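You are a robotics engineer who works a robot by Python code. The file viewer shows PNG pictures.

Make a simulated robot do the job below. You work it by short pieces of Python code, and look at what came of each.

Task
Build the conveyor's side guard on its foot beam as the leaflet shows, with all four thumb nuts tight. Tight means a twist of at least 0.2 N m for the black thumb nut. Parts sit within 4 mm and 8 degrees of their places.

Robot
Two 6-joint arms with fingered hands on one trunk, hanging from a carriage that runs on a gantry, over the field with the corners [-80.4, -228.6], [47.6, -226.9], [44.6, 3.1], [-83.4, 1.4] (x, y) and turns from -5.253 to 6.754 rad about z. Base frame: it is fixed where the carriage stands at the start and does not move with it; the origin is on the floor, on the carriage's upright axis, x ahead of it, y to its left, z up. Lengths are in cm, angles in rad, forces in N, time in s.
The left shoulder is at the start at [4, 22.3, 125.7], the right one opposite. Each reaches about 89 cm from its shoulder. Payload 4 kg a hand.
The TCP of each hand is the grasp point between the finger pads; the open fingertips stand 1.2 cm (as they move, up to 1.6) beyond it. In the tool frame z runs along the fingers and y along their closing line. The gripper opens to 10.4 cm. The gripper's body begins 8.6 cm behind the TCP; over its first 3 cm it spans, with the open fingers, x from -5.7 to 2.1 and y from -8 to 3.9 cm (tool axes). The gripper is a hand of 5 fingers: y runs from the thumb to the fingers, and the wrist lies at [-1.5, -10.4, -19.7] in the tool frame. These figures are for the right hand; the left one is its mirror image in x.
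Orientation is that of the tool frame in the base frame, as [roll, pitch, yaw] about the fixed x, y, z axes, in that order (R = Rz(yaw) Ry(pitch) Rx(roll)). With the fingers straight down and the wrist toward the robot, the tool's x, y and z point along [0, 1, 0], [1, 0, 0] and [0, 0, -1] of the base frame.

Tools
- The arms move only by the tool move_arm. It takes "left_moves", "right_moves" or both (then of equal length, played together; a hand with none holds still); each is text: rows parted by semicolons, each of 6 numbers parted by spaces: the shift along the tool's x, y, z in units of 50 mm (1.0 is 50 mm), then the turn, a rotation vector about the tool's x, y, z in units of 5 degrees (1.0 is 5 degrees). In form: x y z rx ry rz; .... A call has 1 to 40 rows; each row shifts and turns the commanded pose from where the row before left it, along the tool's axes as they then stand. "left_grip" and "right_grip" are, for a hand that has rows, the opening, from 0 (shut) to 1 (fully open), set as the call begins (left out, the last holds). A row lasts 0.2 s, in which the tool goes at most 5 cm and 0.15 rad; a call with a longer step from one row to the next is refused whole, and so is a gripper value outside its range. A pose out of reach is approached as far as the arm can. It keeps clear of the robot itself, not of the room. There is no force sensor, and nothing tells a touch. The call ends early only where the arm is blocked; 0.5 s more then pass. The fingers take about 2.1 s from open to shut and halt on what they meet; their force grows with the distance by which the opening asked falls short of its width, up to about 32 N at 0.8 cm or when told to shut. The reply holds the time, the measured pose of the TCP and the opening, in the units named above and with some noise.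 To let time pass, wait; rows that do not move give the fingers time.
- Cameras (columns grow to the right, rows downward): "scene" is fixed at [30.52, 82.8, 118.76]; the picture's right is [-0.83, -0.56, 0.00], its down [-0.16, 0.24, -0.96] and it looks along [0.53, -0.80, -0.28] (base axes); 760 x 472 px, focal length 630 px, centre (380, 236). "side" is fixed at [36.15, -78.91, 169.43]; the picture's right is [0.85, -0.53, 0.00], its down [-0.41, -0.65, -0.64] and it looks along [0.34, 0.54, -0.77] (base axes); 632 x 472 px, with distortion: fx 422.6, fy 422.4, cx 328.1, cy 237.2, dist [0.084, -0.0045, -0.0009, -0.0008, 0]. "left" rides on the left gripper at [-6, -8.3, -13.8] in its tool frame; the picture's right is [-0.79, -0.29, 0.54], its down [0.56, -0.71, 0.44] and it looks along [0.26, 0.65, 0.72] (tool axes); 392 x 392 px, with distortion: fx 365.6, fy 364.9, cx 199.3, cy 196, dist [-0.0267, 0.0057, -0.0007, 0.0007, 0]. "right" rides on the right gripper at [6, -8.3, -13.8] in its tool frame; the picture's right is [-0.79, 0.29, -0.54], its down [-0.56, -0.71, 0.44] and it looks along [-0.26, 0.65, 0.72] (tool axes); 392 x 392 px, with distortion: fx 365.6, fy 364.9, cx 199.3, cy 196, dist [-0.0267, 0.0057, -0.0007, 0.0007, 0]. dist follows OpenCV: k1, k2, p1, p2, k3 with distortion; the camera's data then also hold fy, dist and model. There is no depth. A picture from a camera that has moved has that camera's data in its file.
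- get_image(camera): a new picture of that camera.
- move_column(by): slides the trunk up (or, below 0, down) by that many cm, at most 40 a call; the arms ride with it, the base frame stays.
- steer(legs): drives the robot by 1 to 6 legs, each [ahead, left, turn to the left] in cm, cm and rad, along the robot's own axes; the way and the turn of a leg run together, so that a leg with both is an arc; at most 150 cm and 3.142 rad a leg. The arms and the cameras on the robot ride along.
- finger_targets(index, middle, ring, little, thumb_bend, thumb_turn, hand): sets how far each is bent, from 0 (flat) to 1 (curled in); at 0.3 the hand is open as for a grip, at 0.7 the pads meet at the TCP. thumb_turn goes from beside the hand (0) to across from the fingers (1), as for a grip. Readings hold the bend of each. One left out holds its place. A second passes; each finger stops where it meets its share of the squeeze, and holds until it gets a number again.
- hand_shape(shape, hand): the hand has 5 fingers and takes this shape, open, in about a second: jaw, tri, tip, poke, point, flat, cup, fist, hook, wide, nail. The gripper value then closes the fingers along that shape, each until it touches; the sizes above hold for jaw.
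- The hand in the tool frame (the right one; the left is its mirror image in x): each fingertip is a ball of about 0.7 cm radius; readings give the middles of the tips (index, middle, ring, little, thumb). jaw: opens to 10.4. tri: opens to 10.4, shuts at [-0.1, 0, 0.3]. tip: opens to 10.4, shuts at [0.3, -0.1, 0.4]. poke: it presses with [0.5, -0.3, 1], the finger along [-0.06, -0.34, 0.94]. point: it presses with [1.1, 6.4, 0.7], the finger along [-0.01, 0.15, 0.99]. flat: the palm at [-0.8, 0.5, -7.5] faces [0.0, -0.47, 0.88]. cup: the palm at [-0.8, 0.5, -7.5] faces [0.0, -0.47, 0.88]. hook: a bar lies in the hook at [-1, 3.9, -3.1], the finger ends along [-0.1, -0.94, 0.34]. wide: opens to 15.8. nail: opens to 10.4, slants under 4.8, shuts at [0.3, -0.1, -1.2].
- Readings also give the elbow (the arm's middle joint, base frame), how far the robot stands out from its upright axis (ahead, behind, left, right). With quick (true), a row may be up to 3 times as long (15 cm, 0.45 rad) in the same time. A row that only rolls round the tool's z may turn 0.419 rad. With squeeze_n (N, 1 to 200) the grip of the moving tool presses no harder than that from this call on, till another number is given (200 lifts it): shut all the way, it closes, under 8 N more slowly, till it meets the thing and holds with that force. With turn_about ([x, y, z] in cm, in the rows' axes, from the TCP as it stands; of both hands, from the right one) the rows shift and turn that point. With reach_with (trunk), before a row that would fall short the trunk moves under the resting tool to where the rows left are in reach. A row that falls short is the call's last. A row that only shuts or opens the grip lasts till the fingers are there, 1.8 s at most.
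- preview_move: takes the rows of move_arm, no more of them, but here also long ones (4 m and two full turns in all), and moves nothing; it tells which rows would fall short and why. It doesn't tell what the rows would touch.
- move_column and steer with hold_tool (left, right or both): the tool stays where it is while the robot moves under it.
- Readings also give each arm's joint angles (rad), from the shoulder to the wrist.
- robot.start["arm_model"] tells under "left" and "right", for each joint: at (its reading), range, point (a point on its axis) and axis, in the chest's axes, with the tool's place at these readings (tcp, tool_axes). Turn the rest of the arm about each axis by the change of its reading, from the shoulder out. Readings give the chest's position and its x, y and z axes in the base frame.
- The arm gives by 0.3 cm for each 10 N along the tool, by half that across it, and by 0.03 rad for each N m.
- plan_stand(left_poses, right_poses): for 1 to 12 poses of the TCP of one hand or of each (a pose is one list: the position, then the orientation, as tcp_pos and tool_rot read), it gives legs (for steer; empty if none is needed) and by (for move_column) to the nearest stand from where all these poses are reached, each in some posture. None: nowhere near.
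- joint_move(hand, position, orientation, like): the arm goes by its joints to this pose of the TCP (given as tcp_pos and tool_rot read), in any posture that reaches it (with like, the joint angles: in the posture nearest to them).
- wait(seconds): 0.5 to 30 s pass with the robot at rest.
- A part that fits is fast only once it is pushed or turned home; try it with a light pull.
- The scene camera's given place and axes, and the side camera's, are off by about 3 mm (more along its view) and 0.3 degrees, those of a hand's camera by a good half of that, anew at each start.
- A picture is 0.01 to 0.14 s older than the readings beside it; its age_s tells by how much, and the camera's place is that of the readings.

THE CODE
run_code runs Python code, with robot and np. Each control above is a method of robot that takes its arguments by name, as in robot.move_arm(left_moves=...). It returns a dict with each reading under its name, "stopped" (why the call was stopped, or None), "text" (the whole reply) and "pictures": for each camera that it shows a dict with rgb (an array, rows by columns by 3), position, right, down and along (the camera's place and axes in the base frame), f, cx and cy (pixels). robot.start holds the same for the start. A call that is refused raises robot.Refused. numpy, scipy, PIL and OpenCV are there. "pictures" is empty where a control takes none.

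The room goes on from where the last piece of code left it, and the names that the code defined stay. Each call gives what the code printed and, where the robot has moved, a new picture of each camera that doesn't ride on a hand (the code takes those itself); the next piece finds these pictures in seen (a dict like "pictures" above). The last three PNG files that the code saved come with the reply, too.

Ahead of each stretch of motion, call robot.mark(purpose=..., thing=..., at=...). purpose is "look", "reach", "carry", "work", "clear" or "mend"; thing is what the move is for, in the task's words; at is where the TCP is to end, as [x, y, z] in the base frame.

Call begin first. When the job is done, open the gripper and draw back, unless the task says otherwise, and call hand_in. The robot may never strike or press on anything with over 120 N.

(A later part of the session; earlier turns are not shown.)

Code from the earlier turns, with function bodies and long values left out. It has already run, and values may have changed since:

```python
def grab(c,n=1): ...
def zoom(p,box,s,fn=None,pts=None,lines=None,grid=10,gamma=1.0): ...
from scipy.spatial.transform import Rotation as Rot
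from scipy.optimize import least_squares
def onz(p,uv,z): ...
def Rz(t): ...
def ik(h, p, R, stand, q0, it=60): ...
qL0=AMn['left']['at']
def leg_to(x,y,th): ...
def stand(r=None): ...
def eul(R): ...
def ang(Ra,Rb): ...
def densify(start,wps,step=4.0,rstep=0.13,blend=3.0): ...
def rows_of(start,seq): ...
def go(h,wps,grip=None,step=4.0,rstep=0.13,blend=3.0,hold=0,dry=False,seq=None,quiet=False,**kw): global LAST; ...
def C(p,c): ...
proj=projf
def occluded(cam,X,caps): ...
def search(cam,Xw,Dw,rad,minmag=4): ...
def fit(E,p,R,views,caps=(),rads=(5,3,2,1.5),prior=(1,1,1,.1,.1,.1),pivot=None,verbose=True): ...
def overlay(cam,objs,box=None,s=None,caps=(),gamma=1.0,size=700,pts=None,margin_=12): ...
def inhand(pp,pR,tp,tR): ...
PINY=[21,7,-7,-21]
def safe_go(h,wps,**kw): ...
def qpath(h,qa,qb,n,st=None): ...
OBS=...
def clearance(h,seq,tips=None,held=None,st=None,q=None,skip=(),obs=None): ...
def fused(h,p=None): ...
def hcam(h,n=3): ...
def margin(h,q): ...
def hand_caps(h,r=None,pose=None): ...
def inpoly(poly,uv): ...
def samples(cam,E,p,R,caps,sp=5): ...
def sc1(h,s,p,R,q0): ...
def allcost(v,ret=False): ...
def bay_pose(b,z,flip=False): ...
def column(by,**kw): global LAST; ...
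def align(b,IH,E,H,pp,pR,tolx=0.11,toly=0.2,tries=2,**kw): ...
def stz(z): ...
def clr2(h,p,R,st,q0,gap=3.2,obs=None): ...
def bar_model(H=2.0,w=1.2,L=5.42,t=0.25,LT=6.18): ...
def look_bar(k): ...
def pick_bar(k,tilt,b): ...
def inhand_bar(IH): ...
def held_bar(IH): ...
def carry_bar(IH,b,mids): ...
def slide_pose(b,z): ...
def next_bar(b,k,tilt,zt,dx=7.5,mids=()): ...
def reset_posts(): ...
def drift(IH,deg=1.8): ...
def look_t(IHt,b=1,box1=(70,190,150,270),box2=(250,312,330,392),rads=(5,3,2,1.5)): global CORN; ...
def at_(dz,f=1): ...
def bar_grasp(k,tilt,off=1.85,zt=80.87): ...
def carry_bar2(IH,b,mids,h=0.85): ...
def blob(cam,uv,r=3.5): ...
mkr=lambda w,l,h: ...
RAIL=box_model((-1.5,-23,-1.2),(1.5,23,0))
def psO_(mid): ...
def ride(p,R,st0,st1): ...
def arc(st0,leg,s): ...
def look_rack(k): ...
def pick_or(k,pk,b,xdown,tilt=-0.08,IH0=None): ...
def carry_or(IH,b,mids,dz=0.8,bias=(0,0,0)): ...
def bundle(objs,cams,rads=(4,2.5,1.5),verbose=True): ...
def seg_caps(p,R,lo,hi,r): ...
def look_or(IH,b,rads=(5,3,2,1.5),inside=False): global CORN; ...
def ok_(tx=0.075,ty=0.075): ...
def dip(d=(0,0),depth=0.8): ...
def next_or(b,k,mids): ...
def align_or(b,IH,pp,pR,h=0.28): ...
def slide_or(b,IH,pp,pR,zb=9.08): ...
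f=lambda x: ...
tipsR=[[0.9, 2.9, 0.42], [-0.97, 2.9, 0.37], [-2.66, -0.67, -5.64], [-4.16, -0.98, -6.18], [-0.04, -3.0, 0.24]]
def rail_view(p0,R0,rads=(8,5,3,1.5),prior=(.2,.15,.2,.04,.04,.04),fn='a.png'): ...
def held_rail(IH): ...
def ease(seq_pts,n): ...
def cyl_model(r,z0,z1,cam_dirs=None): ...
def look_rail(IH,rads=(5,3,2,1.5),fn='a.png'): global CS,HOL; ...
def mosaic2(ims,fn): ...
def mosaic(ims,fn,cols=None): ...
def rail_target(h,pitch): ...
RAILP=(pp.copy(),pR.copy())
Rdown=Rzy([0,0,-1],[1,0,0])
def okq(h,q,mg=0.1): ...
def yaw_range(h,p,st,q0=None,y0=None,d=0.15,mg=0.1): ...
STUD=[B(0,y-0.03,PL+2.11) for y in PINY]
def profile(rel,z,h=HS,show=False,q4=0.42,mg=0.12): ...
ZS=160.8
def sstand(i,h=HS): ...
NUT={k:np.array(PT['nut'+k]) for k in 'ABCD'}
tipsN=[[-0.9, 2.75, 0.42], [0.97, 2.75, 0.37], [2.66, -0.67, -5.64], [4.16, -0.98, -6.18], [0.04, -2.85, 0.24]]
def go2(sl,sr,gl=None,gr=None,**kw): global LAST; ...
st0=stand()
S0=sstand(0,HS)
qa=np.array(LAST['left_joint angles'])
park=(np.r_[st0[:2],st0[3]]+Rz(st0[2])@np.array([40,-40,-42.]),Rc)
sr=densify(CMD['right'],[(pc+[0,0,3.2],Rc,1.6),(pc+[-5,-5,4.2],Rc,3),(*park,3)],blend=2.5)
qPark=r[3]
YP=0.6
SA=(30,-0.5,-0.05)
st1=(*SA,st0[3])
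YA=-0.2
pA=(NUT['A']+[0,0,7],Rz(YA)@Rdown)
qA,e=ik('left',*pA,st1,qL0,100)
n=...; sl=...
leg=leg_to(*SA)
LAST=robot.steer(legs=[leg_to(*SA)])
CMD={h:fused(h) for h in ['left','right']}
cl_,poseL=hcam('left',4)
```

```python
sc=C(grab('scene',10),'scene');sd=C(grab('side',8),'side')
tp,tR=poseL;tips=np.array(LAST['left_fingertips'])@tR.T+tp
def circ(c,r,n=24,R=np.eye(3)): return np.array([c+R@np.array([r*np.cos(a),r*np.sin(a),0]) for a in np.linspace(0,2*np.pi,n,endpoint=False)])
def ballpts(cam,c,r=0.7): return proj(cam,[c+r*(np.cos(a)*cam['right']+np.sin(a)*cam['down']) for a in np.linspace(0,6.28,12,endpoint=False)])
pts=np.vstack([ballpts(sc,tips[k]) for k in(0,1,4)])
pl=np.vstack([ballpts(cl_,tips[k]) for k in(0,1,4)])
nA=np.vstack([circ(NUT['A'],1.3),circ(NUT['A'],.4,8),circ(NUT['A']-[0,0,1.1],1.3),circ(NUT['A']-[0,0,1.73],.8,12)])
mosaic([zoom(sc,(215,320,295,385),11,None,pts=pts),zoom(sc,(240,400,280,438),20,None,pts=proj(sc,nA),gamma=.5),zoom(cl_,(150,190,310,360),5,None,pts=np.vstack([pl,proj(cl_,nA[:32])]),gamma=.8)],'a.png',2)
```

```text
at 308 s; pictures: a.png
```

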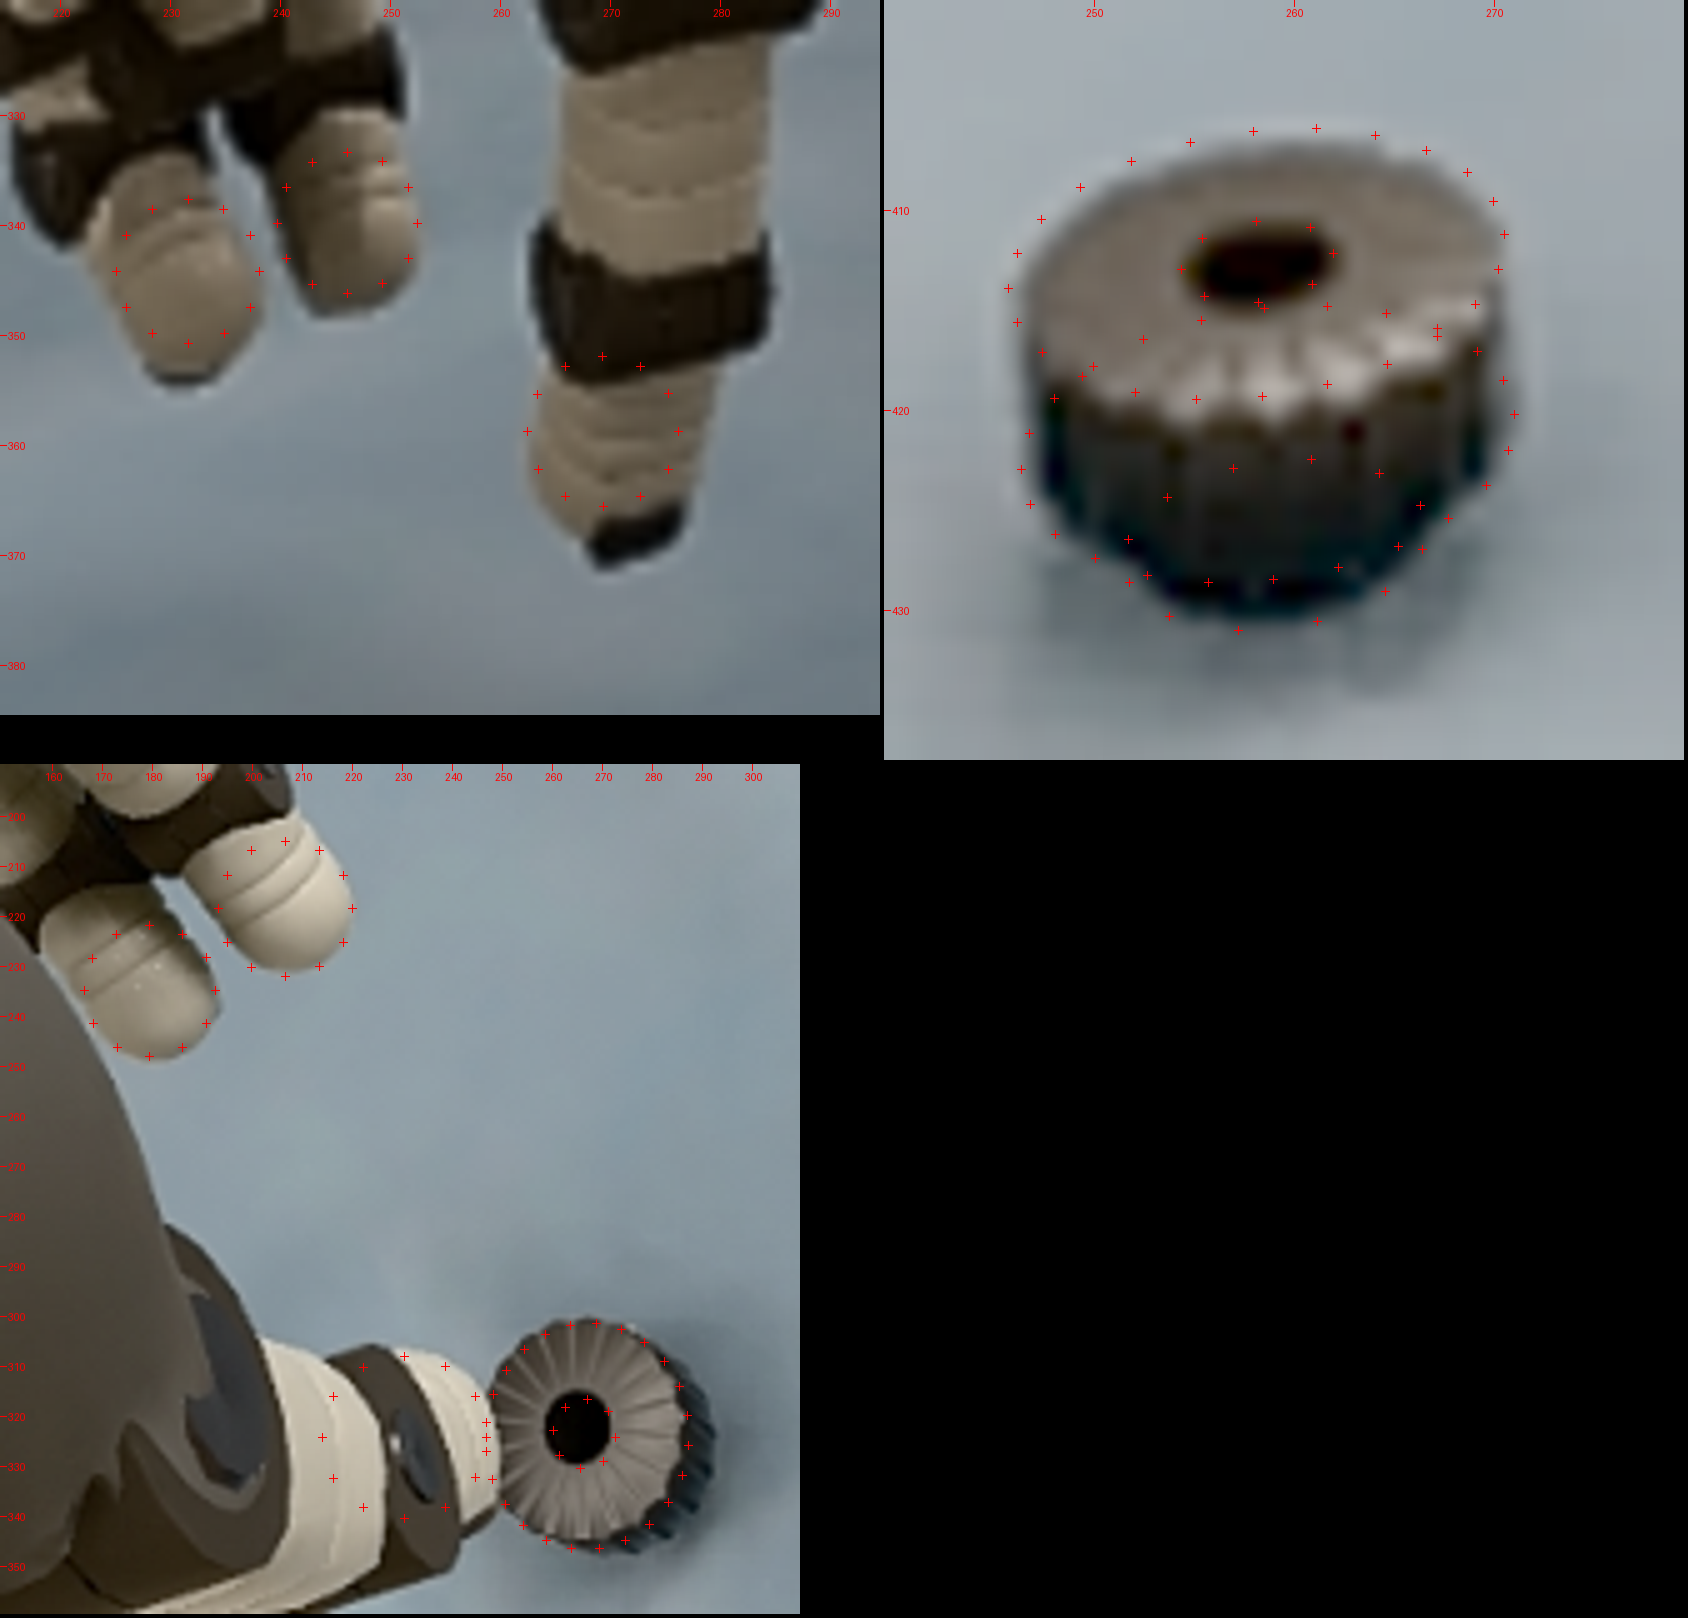

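```python
def hole_px(cam,guess,r=11):
    im=cam['rgb'].astype(float).mean(2);u,v=np.array(guess,float)
    for it in range(4):
        x0,y0=int(max(0,u-r-1)),int(max(0,v-r-1));yy,xx=np.mgrid[y0:int(min(392,v+r+2)),x0:int(min(392,u+r+2))];m=(xx-u)**2+(yy-v)**2<=r*r
        a=im[yy,xx];lo,hi=np.percentile(a[m],8),np.percentile(a[m],80);w=np.clip((lo+0.6*(hi-lo)-a)/(0.4*(hi-lo)),0,1)*m
        u,v=(w*xx).sum()/w.sum(),(w*yy).sum()/w.sum()
    return np.array([u,v]),w.sum()
NOFF=np.array([0.1,0.06,0.0])
def nut_seen(k):
    c,pose=hcam('left',3);uv,a=hole_px(c,proj(c,[NUT[k]])[0]);p=onz(c,uv,81.58);print('nut',k,p,'was',NUT[k],'px',uv,a)
    return p,c,pose
pn,c_,pose=nut_seen('A')
pn=0.6*pn+0.4*NUT['A'];Rn=Rz(eul(CMD['left'][1]@Rdown.T)[2])@Rdown
pg=np.r_[(pn-Rn@NOFF)[:2],81.6]
go('left',[(pg+[0,0,3.0],Rn,2.2),(pg+[0,0,1.0],Rn,1.2),(pg,Rn,0.6)],blend=1.5)
print('fused',fused('left')[0],'target',pg)
c_,pose=hcam('left',3);uv,a=hole_px(c_,proj(c_,[pn])[0],r=14);p=onz(c_,uv,81.58);print(p,'in tool',pose[1].T@(p-pose[0]))
zoom(c_,(130,170,300,360),5,'a.png',pts=[uv])
```

```text
nut A [73.89  40.891 81.58 ] was [73.779 40.867 81.581] px [265.006 322.214] 155.46850393700788
check left rows 6 margin 0.83 err 0.00 maxdq 0.07 elbow z 116 qend [-0.08  0.43  0.    1.27  0.75 -0.61 -0.48]
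left t 309.4 at [73.71 40.74 81.56] err [-0.05 -0.05 -0.04] rot err [-0.001 -0.001 -0.001] gap 3.95 bend [0.54, 0.54, 0.95, 0.96, 0.55, 1.0] chest z 147.77
fused [73.713 40.78  81.594] target [73.765 40.796 81.6  ]
[73.956 40.872 81.58 ] in tool [0.142 0.218 0.015]
at 309 s; pictures: scene, side, a.png
```

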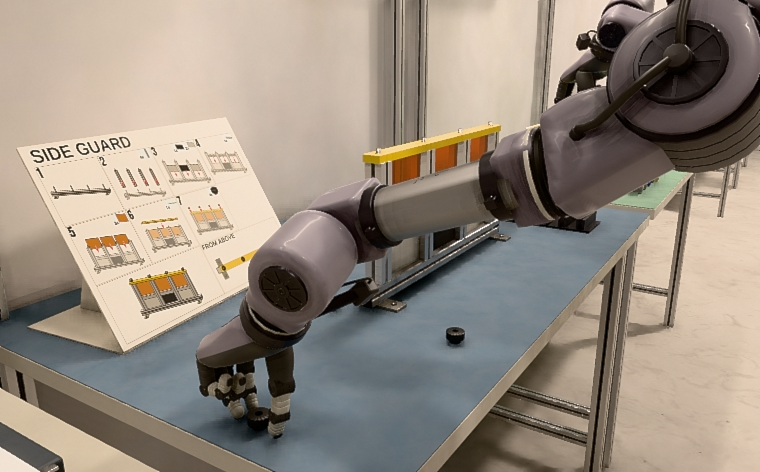

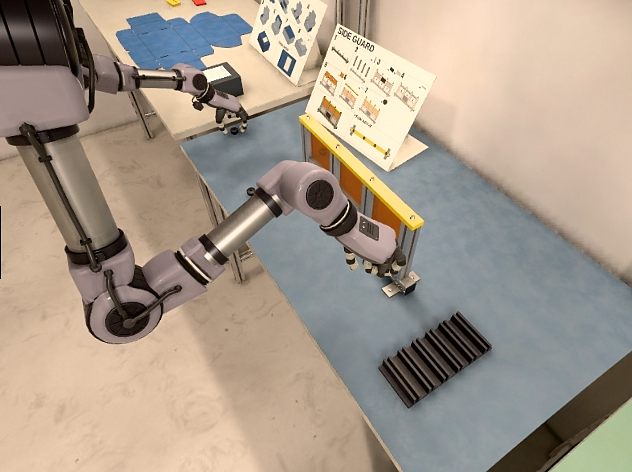

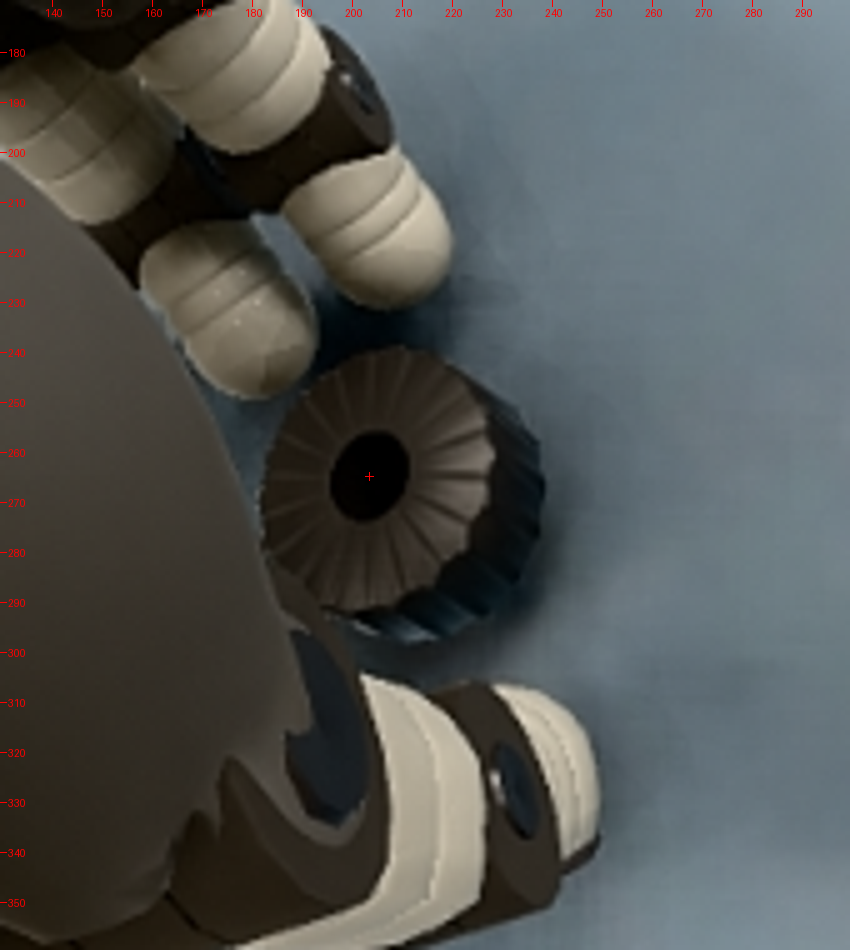

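```python
go('left',None,grip=0.0,hold=4,squeeze_n=15);print(LAST['left_fingertips'])
c0_,pose0=hcam('left',3)
OBS.pop('nA')
robot.mark(purpose='carry',thing='thumb nut',at=(STUD[0]+[0,0,1.7]).tolist())
go('left',[(pg+[0,0,1.6],Rn,0.8),(pg+[0,0,13.2],Rn,3.5)],blend=1.5);print(LAST['left_fingertips'])
c_,pose=hcam('left',3);uv,a=hole_px(c_,[203,265],r=14);print(uv,a)
sc=C(grab('scene',8),'scene');u=proj(sc,[pose[0]])[0]
mosaic([zoom(c0_,(150,200,270,330),6,None,gamma=.7),zoom(c_,(150,200,270,330),6,None,pts=[uv],gamma=.7),zoom(sc,(int(u[0]-35),int(u[1]-30),int(u[0]+35),int(u[1]+30)),10,None,gamma=.7)],'a.png',2)
```

```text
check left rows 4 margin 0.83 err 0.00 maxdq 0.01 elbow z 116 qend [-0.08  0.43  0.    1.27  0.75 -0.61 -0.48]
left t 311.3 at [73.71 40.75 81.56] err [-0.05 -0.05 -0.04] rot err [-0.001 -0.001 -0.   ] gap 1.9 bend [0.62, 0.63, 1.0, 1.0, 0.63, 1.0] chest z 147.77
[[-0.68, 1.64, 0.39], [0.99, 1.62, 0.41], [2.61, -0.75, -6.25], [4.26, -0.87, -6.77], [0.08, -1.49, 0.27]]
check left rows 6 margin 0.74 err 0.00 maxdq 0.12 elbow z 116 qend [-0.27  0.65  0.    1.77  0.65 -0.82 -0.04]
left t 313.1 at [73.64 40.8  94.72] err [-0.13  0.   -0.08] rot err [0.001 0.    0.001] gap 1.87 bend [0.63, 0.63, 1.0, 1.0, 0.64, 1.0] chest z 147.77
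[[-0.68, 1.64, 0.39], [0.95, 1.6, 0.26], [2.63, -0.54, -6.57], [4.29, -0.78, -6.93], [-0.02, -1.5, 0.31]]
[201.243 263.859] 215.35714285714283
at 313 s; pictures: scene, side, a.png
```

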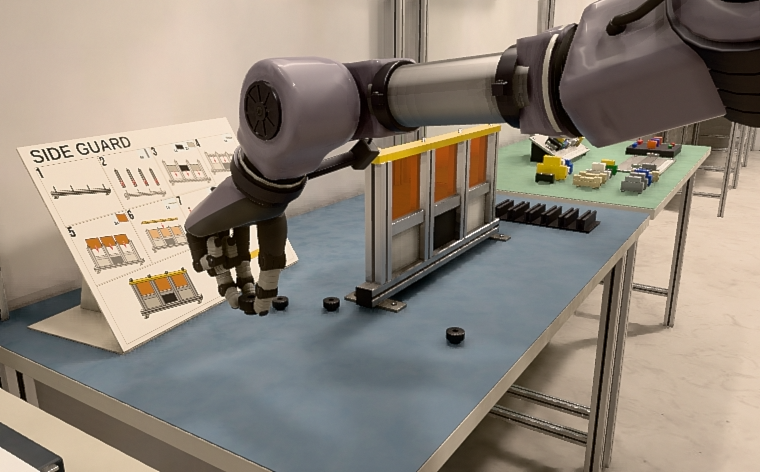

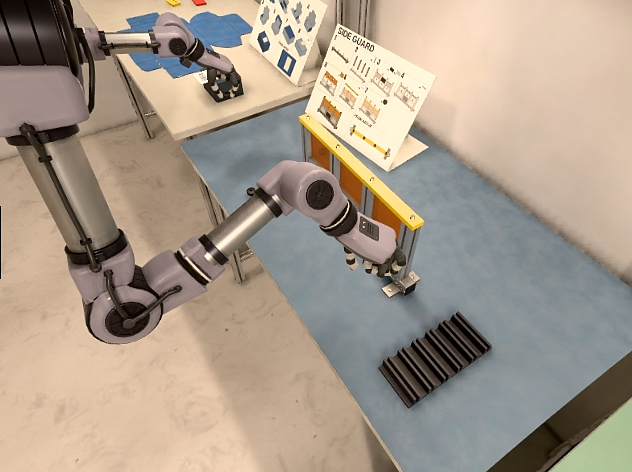

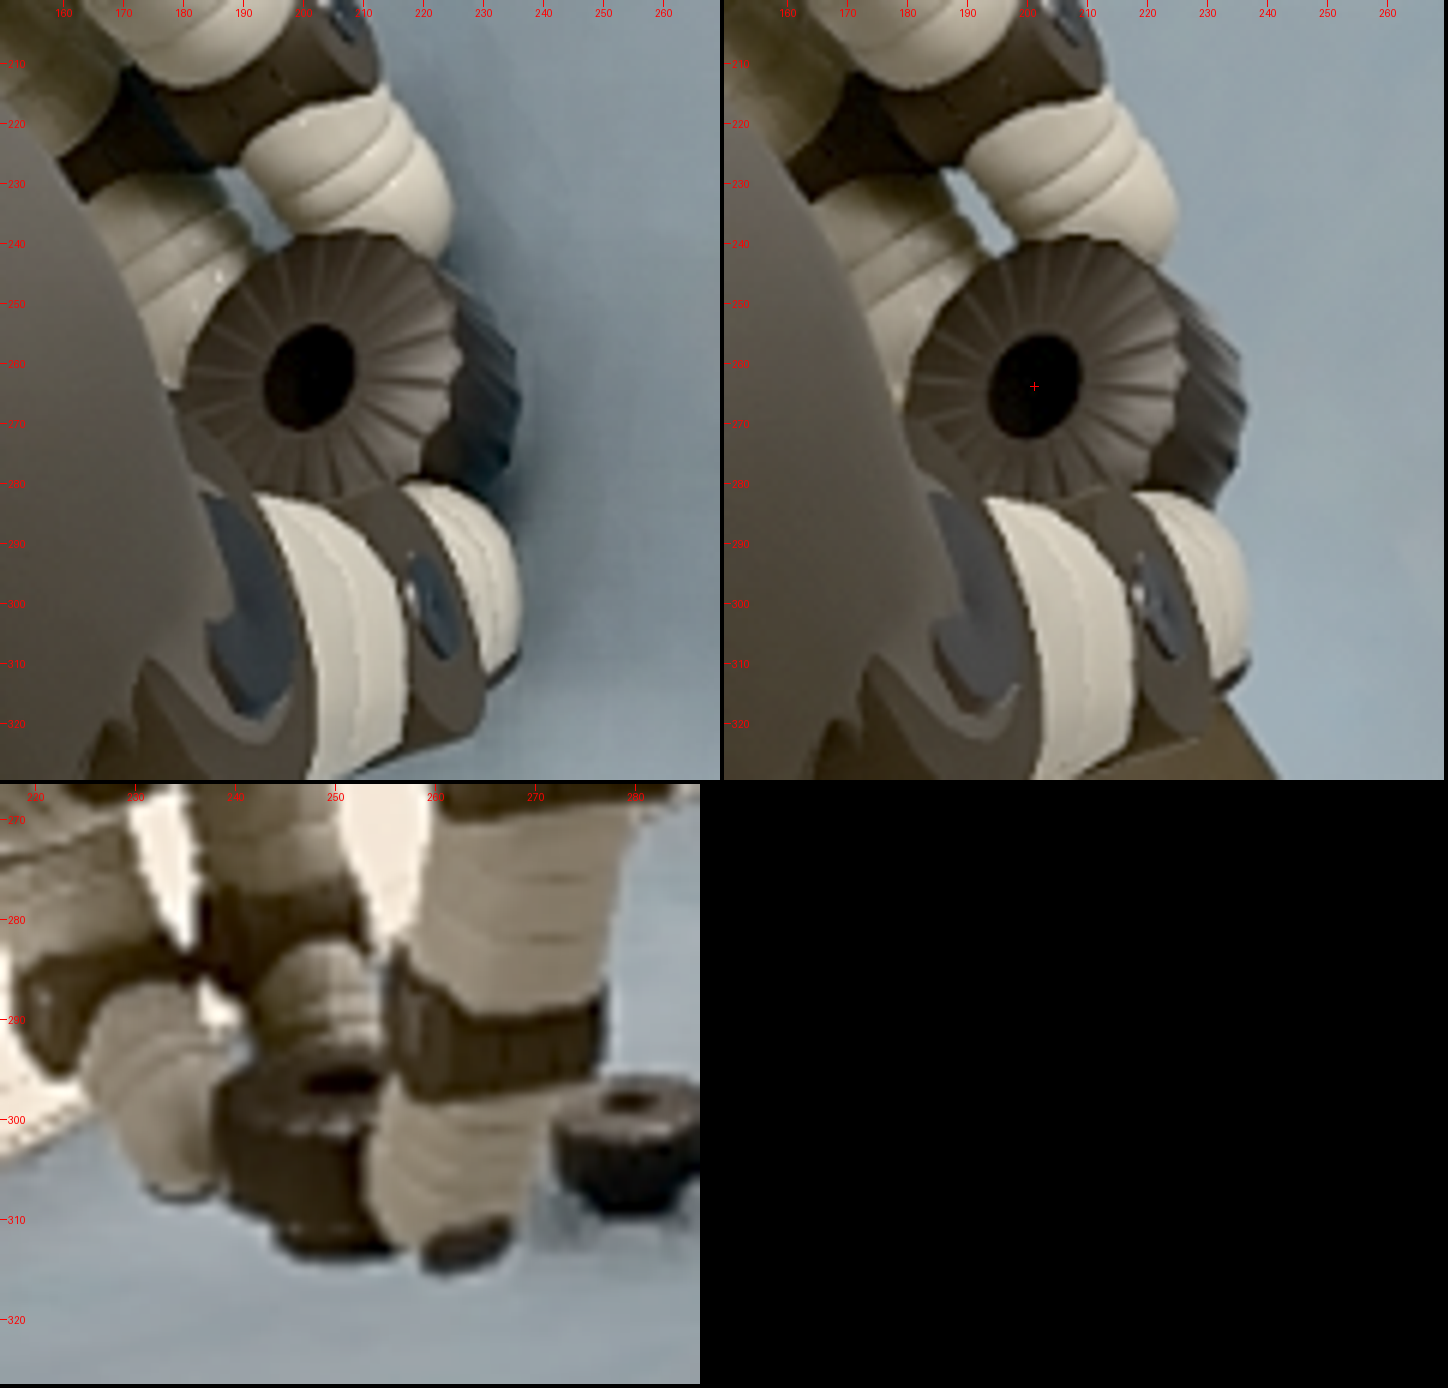

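```python
_samples_old=samples
MASKL=np.array([[0,80],[100,90],[140,170],[165,228],[183,272],[196,279],[222,277],[234,284],[241,300],[241,318],[236,330],[205,340],[150,365],[110,350],[60,300],[0,390]],float)
ND=dict(rh=0.42,rr=1.25,zr=0.1,zb=1.12,rb=0.78,H=1.73)
def nutE(cam,p,R,caps,d=None,full=False):
    d=d or ND;v=R.T@(cam['position']-p);az=np.arctan2(v[1],v[0]);near=np.linalg.norm(v)<40;X=[];D=[];W=[]
    def ring(r,z,a0,a1,n,w):
        for a in az+np.linspace(a0,a1,n): X.append([r*np.cos(a),r*np.sin(a),z]);D.append([-np.sin(a),np.cos(a),0]);W.append(w)
    if near:
        ring(d['rh'],0,0,2*np.pi*15/16,16,1.0);ring(d['rr'],-d['zr'],0,2*np.pi*29/30,30,0.6);ring(d['rr'],-d['zb'],-1.4,1.4,14,0.6)
    else:
        ring(d['rr'],-d['zr'],np.pi-1.3,np.pi+1.3,7,0.6);ring(d['rb'],-d['H'],-1.0,1.0,4,0.6)
        for s in(1,-1):
            for z in(-1.3,-1.55): X.append([d['rb']*np.cos(az+s*np.pi/2),d['rb']*np.sin(az+s*np.pi/2),z]);D.append([0,0,1]);W.append(0.5*(v[2]/np.linalg.norm(v)<0.3))
    for s in(1,-1):
        for z in(-.35,-.6,-.85): X.append([d['rr']*np.cos(az+s*np.pi/2),d['rr']*np.sin(az+s*np.pi/2),z]);D.append([0,0,1]);W.append(0.6)
    X,D,W=np.array(X),np.array(D,float),np.array(W);Xw=X@R.T+p;ok=W>0
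    if full: return X,D,W
    if near and cam.get('mask') is not None: ok&=~inpoly(cam['mask'],proj(cam,Xw))
    else: ok&=~occluded(cam,Xw,caps)
    return X[ok],D[ok],W[ok]
def samples(cam,E,p,R,caps,sp=5):
    return E(cam,p,R,caps) if callable(E) else _samples_old(cam,E,p,R,caps,sp)
def nutpts(cam,p,R,caps=()): return proj(cam,nutE(cam,p,R,caps)[0]@R.T+p)
c0_['mask']=MASKL;c0_['own']=[];c_['mask']=MASKL;c_['own']=[]
uv,_=hole_px(c0_,[201,262],r=14);p0n=onz(c0_,uv,81.58)
# dims from the upright nut
keys=['rh','rr','zr','zb'];z=np.r_[p0n[:2],[ND[k] for k in keys]]
for rad in(2.5,1.5,1.5):
    mk=lambda z:(np.r_[z[:2],81.58],dict(ND,**dict(zip(keys,z[2:]))))
    p,d=mk(z);X,D,W=nutE(c0_,p,np.eye(3),[],d,True);ok=~inpoly(MASKL,proj(c0_,X+p));t,n,ok2,g=search(c0_,X+p,D,rad);ok&=ok2
    f=lambda z:(((proj(c0_,nutE(c0_,mk(z)[0],np.eye(3),[],mk(z)[1],True)[0]+mk(z)[0])-t)*n).sum(1)*W)[ok]/.5
    r=least_squares(f,z,loss='soft_l1');z=r.x
print(z,np.sqrt(np.mean(r.fun**2))*.5);ND.update(dict(zip(keys,z[2:])))
pN0=np.r_[z[:2],81.58];IHN0=pose0[1].T@(pN0-pose0[0]);print('in hand on table',IHN0)
pN,RN=fit(nutE,pose[0]+pose[1]@IHN0,np.eye(3),[c_],[],rads=(3,2,1.5),prior=(.1,.1,.05,.05,.05,1e-4),pivot=(0,0,-.6))
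print(pose[1].T@(pN-pose[0]),np.degrees(Rot.from_matrix(RN).as_rotvec()))
IHN=inhand(pN,RN,*pose)
mosaic([zoom(c0_,(165,225,250,300),10,None,pts=nutpts(c0_,pN0,np.eye(3)),gamma=.7),zoom(c_,(165,225,250,300),10,None,pts=nutpts(c_,pN,RN),gamma=.7)],'a.png',2)
```

```text
[74.148 40.888  0.439  1.301  0.053  1.11 ] 0.2535635602506573
in hand on table [0.216 0.398 0.007]
fit n [43] rms px [0.24] dx [-0.059  0.041 -0.004  0.02  -0.001 -0.   ] sd [0.036 0.016 0.044 0.02  0.018 0.   ]
[0.232 0.333 0.01 ] [ 1.148 -0.049 -0.   ]
at 313 s; pictures: a.png
```

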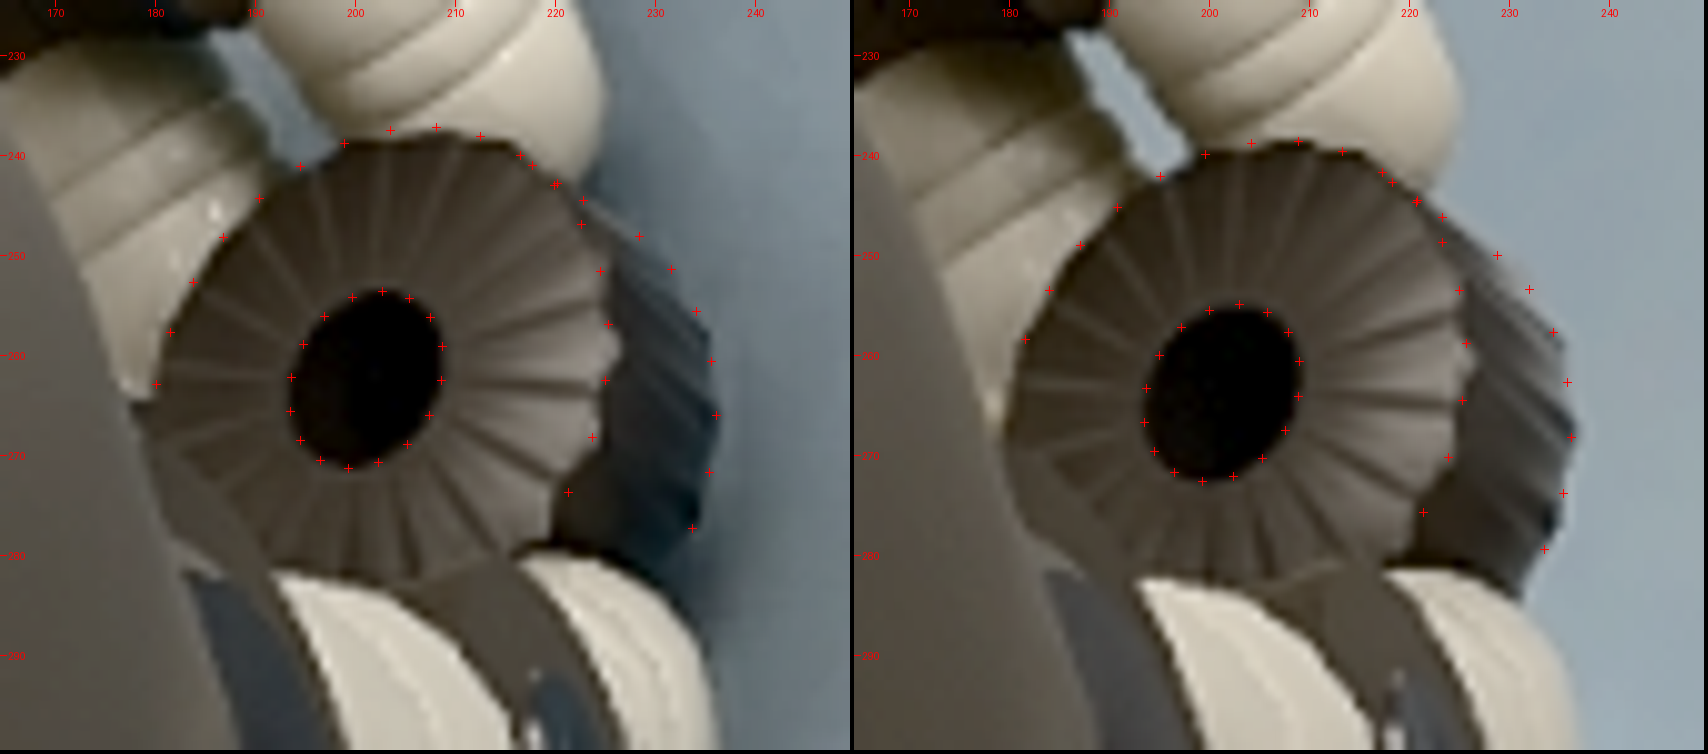

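```python
NAX=np.array([0.14,0.18,0.0])
def nut_pose(top,yaw):
    R=Rz(yaw)@Rdown;return np.array(top)-R@NAX,R
heldN=(np.array([[0.14,0.18,0.5],[0.14,0.18,1.1]]),np.array([1.35,0.8]))
column(ZS-LAST['chest position'][2])
st0=stand();leg=leg_to(*S0[:3]);print(leg)
for s in np.linspace(0.02,1,5):
    st=arc(st0,leg,s);pl_=ride(*CMD['left'],st0,st);print(pl_[0].round(1),clearance('left',[pl_],st=st,held=heldN)[2])
LAST=robot.steer(legs=[leg]);print(LAST['stopped'],LAST['robot x, y, heading'])
CMD={h:fused(h) for h in ['left','right']};print(CMD['left'][0],LAST['left_fingertips'])
hv=nut_pose(STUD[0]+[0,0,1.73+3.2],YP)
seq=densify(CMD['left'],[(*hv,2.5)],rstep=0.14)
r=clearance('left',seq,held=heldN);print(r[0],r[1],r[2])
if min(r[2])[0]>1: safe_go('left',None,seq=seq)
c_,pose=hcam('left',3);sc=C(grab('scene',8),'scene');sd=C(grab('side',8),'side')
mosaic([overlay(c_,[(RAIL,*RAILP)],box=(0,0,392,392),size=900,pts=STUD[:2]),overlay(sc,[(RAIL,*RAILP)],box=(340,90,420,170),size=600,pts=STUD[:1]),overlay(sd,[(RAIL,*RAILP)],box=(280,80,340,140),size=450,pts=STUD[:1])],'a.png',3)
```

```text
column 147.77 -> 160.74 None []
  right err [0.07 0.02 0.03]
[-6.2742646816883845, -3.3799375678505474, -0.48900000000000005]
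[ 74.   40.3 107.8] [(26.02, 'table', 0)]
[ 77.   34.1 107.8] [(25.31, 'rail', 0)]
[ 79.3  27.7 107.8] [(18.72, 'rail', 0)]
[ 80.7  21.  107.8] [(12.1, 'rail', 0)]
[ 81.3  14.1 107.8] [(6.0, 'rail', 0)]
None [23.09, -2.39, -0.56]
[ 81.181  13.906 107.748] [[-0.68, 1.64, 0.39], [1.04, 1.64, 0.36], [2.76, -0.4, -6.66], [4.33, -0.69, -7.06], [-0.12, -1.59, 0.34]]
0.39315001096680496 0.1740425554910926 [(5.2, 'rail', 0), (4.7, 'rail', 1), (4.31, 'rail', 2), (4.03, 'rail', 3), (3.68, 'rail', 4), (3.44, 'rail', 5), (3.28, 'S0', 6), (3.01, 'S0', 7), (2.91, 'S0', 8), (3.03, 'S0', 9)]
check left rows 10 margin 0.39 err 0.00 maxdq 0.17 elbow z 126 qend [ 0.1   0.01  0.    1.54 -0.59 -1.38  1.19]
left t 320.3 at [ 82.52   4.35 109.49] err [ 0.07 -0.07 -0.06] rot err [-0.005 -0.004 -0.002] gap 1.84 bend [0.63, 0.64, 1.0, 1.0, 0.63, 1.0] chest z 160.69
at 320 s; pictures: scene, side, a.png
```

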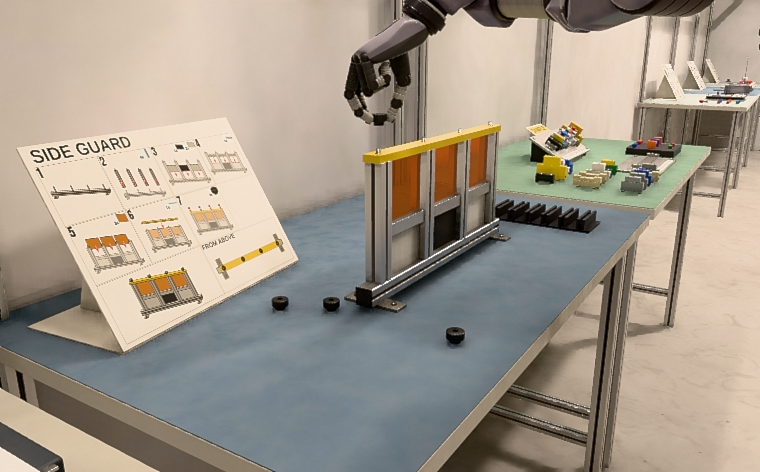

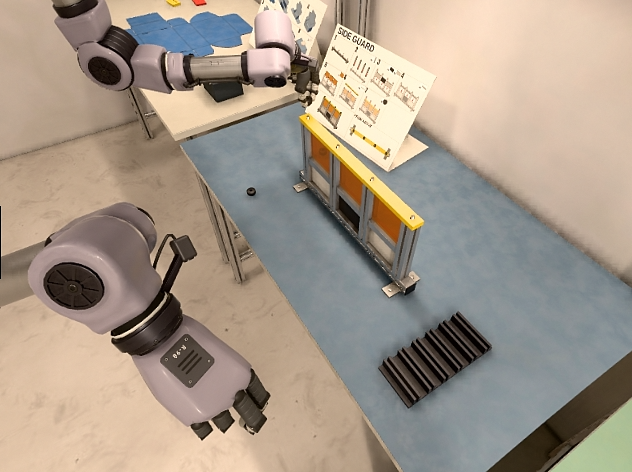

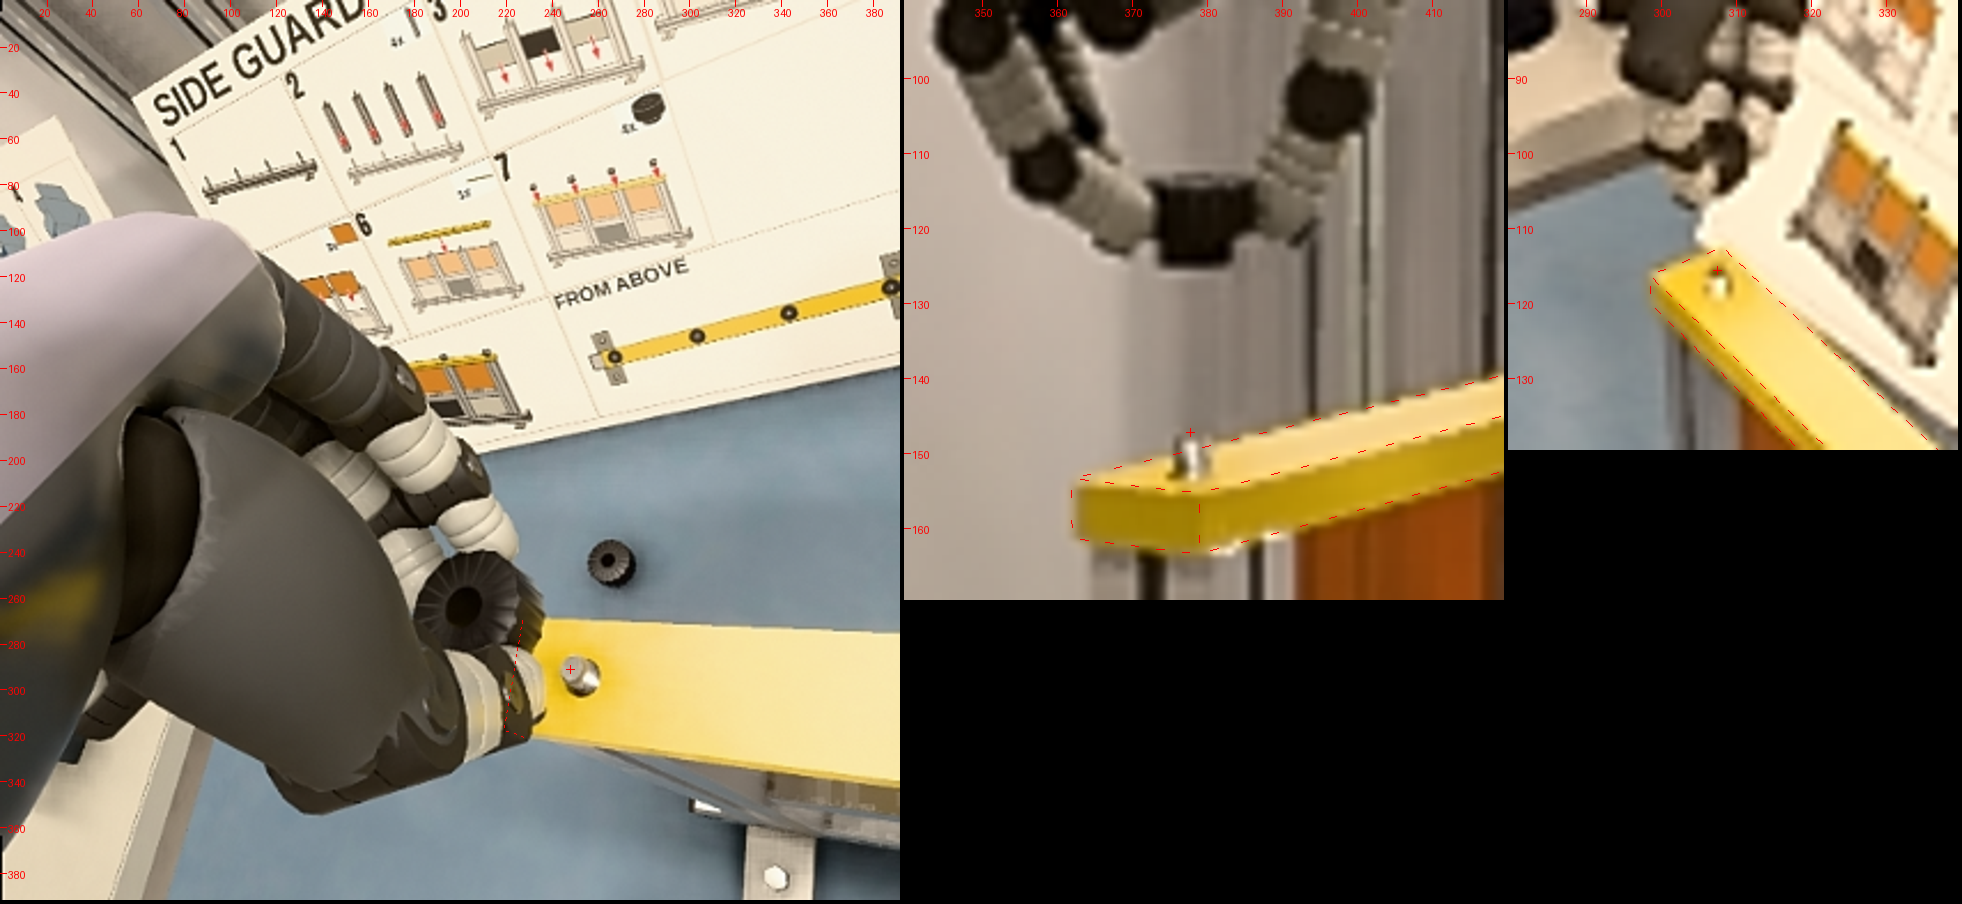

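```python
def split(E,L=5.0):
    o=[]
    for a,b,ns,w in E:
        n=int(np.ceil(np.linalg.norm(b-a)/L))
        o+=[(a+(b-a)*k/n,a+(b-a)*(k+1)/n,ns,w) for k in range(n)]
    return o
RAILS=split(RAIL)
def studE(cam,p,R,caps):
    v=R.T@(cam['position']-p);az=np.arctan2(v[1],v[0]);near=np.linalg.norm(v)<40;X=[];D=[];W=[]
    if near:
        for a in az+np.linspace(np.pi-1.5,np.pi+1.5,7): X.append([.28*np.cos(a),.28*np.sin(a),0]);D.append([-np.sin(a),np.cos(a),0]);W.append(1)
    for s in(1,-1):
        for z in((-.15,-.3,-.45) if near else (-.2,-.4,-.6)): X.append([.3*np.cos(az+s*np.pi/2),.3*np.sin(az+s*np.pi/2),z]);D.append([0,0,1]);W.append(.7 if near else .4)
    X,D,W=np.array(X),np.array(D,float),np.array(W,float);Xw=X@R.T+p
    ok=~inpoly(cam['mask'],proj(cam,Xw)) if near else ~occluded(cam,Xw,caps)
    return X[ok],D[ok],W[ok]
def finger_caps(pose):
    return hand_caps('left',pose=pose)
def look_nut(i,stud=True,rads=(3,2,1.5),held=True,guess=None,fn='a.png'):
    global IHN,RAILP
    c,(tp,tR)=hcam('left',3);caps=finger_caps((tp,tR));c['mask']=MASKL;c['own']=caps
    sc=C(grab('scene',10),'scene');sd=C(grab('side',6),'side');reset_posts()
    pN,RN=(tp+tR@IHN[0],tR@IHN[1]) if guess is None else (guess,np.eye(3))
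    ncap=[(pN-[0,0,.55],pN-[0,0,.6],1.45),(pN-[0,0,1.2],pN-[0,0,1.25],.9)]
    rcaps=[(a,b,r+1) for a,b,r in hand_caps('right')]
    tcap=[(tp+tR@np.array(t),tp+tR@(np.array(t)+[0,np.sign(t[1])*1,-1.4]),0.8) for t in np.array(LAST['left_fingertips'])[[0,1,4]]]
    O={'rail':dict(E=RAILS,p=RAILP[0],R=RAILP[1],prior=(.05,.05,.01,1e-3,3e-3,2e-3),caps=caps+ncap+rcaps),
       'nut':dict(E=nutE,p=pN,R=RN,prior=(.2,.2,.2,.04,.04,1e-4),pivot=(0,0,-.6),caps=tcap,only=[0,1])}
    if stud: O['stud']=dict(E=studE,p=STUD[i],R=np.eye(3),prior=(.08,.08,.03,1e-4,1e-4,1e-4),caps=ncap+tcap,only=[0,1])
    pv=STUD[i]
    P_,cs,dv=bundle(O,[(c,(.15,.15,.15,.003,.003,.003),pv),(sc,(.05,.05,.05,1e-4,1e-4,1e-4),pv),(sd,(.05,.05,.05,1e-4,1e-4,1e-4),pv)],rads)
    pN,RN=P_['nut'];sp=P_['stud'][0] if stud else STUD[i]
    A=Rot.from_rotvec(dv[0][3:]).as_matrix();tp2,tR2=pv+dv[0][:3]+A@(tp-pv),A@tR
    if held: IHN=inhand(pN,RN,tp2,tR2)
    bot=pN-RN[:,2]*ND['H']
    print('nut top',pN,'tilt',np.degrees(Rot.from_matrix(RN@Rz(-eul(RN)[2])).as_rotvec())[:2].round(1),'| bottom rel stud tip',(bot-sp).round(2),'| over rail',round(bot[2]-P_['rail'][0][2],2))
    print('stud',sp,(sp-STUD[i]).round(2),'rail moved',(P_['rail'][0]+P_['rail'][1]@[0,PINY[i],0]-RAILP[0]-RAILP[1]@[0,PINY[i],0]).round(2),'nut in tool (raw pose)',(tR.T@(pN-tp)).round(2),'(registered)',(tR2.T@(pN-tp2)).round(2))
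    u=proj(cs[1],[pN-[0,0,1.2]])[0].astype(int)
    sp_=lambda cam:proj(cam,studE(cam,sp,np.eye(3),[])[0]+sp) if stud else np.zeros((0,2))
    mosaic([zoom(cs[0],(160,215,290,330),7,None,pts=np.vstack([nutpts(cs[0],pN,RN),sp_(cs[0])]),gamma=.7),zoom(cs[1],(u[0]-24,u[1]-16,u[0]+24,u[1]+(38 if bot[2]-sp[2]>2 else 24)),16,None,pts=np.vstack([nutpts(cs[1],pN,RN,tcap),sp_(cs[1])]),gamma=.7,grid=5)],fn,2)
    return dict(nut=pN,R=RN,bot=bot,stud=sp,tp=tp,tR=tR,cams=cs,rail=P_['rail'])
o=look_nut(0)
```

```text
bundle [(0, 'rail', 88, 0.23), (0, 'nut', 42, 0.29), (0, 'stud', 13, 0.4), (1, 'rail', 70, 0.26), (1, 'nut', 12, 0.3), (1, 'stud', 6, 0.21), (2, 'rail', 87, 0.17)]
 cam shifts [[-0.02, 0.07, -0.13], [0.04, 0.01, 0.05], [-0.01, 0.01, -0.01]]
nut top [ 82.554   4.702 109.473] tilt [-0.4  2.4] | bottom rel stud tip [-0.06  0.08  3.13] | over rail 3.93
stud [ 82.546   4.607 104.618] [ 0.02 -0.03 -0.  ] rail moved [-0.01 -0.01  0.  ] nut in tool (raw pose) [ 0.23  0.24 -0.02] (registered) [ 0.16  0.22 -0.15]
at 320 s; pictures: a.png
```

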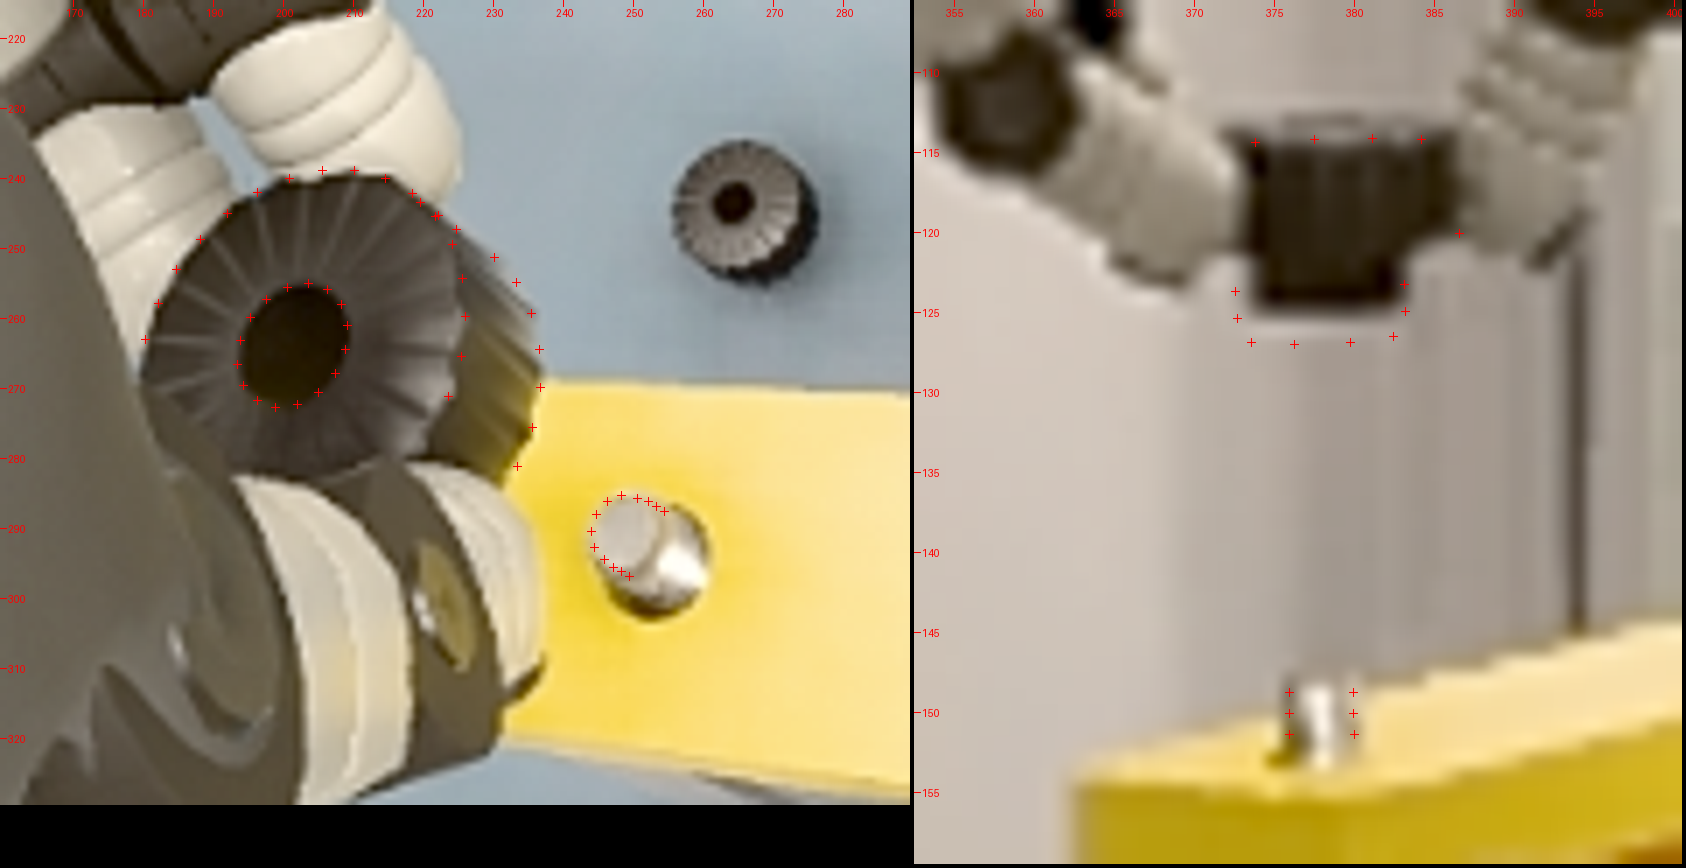

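```python
ND['rb']=0.74
IHN=(np.array([0.11,0.15,-0.3]),IHN[1])
o=look_nut(0,rads=(2.5,2,1.5))
print(o['tp'],LAST['left_fingertips'])
```

```text
bundle [(0, 'rail', 87, 0.24), (0, 'nut', 43, 0.37), (0, 'stud', 13, 0.39), (1, 'rail', 70, 0.27), (1, 'nut', 12, 0.23), (1, 'stud', 6, 0.2), (2, 'rail', 87, 0.17)]
 cam shifts [[-0.01, 0.08, -0.12], [0.03, 0.0, 0.05], [-0.01, 0.01, -0.01]]
nut top [ 82.515   4.608 109.639] tilt [-0.7  3.8] | bottom rel stud tip [-0.15 -0.04  3.29] | over rail 4.09
stud [ 82.549   4.622 104.62 ] [ 0.02 -0.02  0.  ] rail moved [-0.01 -0.02  0.  ] nut in tool (raw pose) [ 0.17  0.15 -0.19] (registered) [ 0.09  0.13 -0.31]
[ 82.485   4.383 109.452] [[-0.65, 1.58, 0.44], [1.04, 1.64, 0.36], [2.76, -0.4, -6.66], [4.33, -0.69, -7.06], [-0.04, -1.58, 0.17]]
at 320 s; pictures: a.png
```

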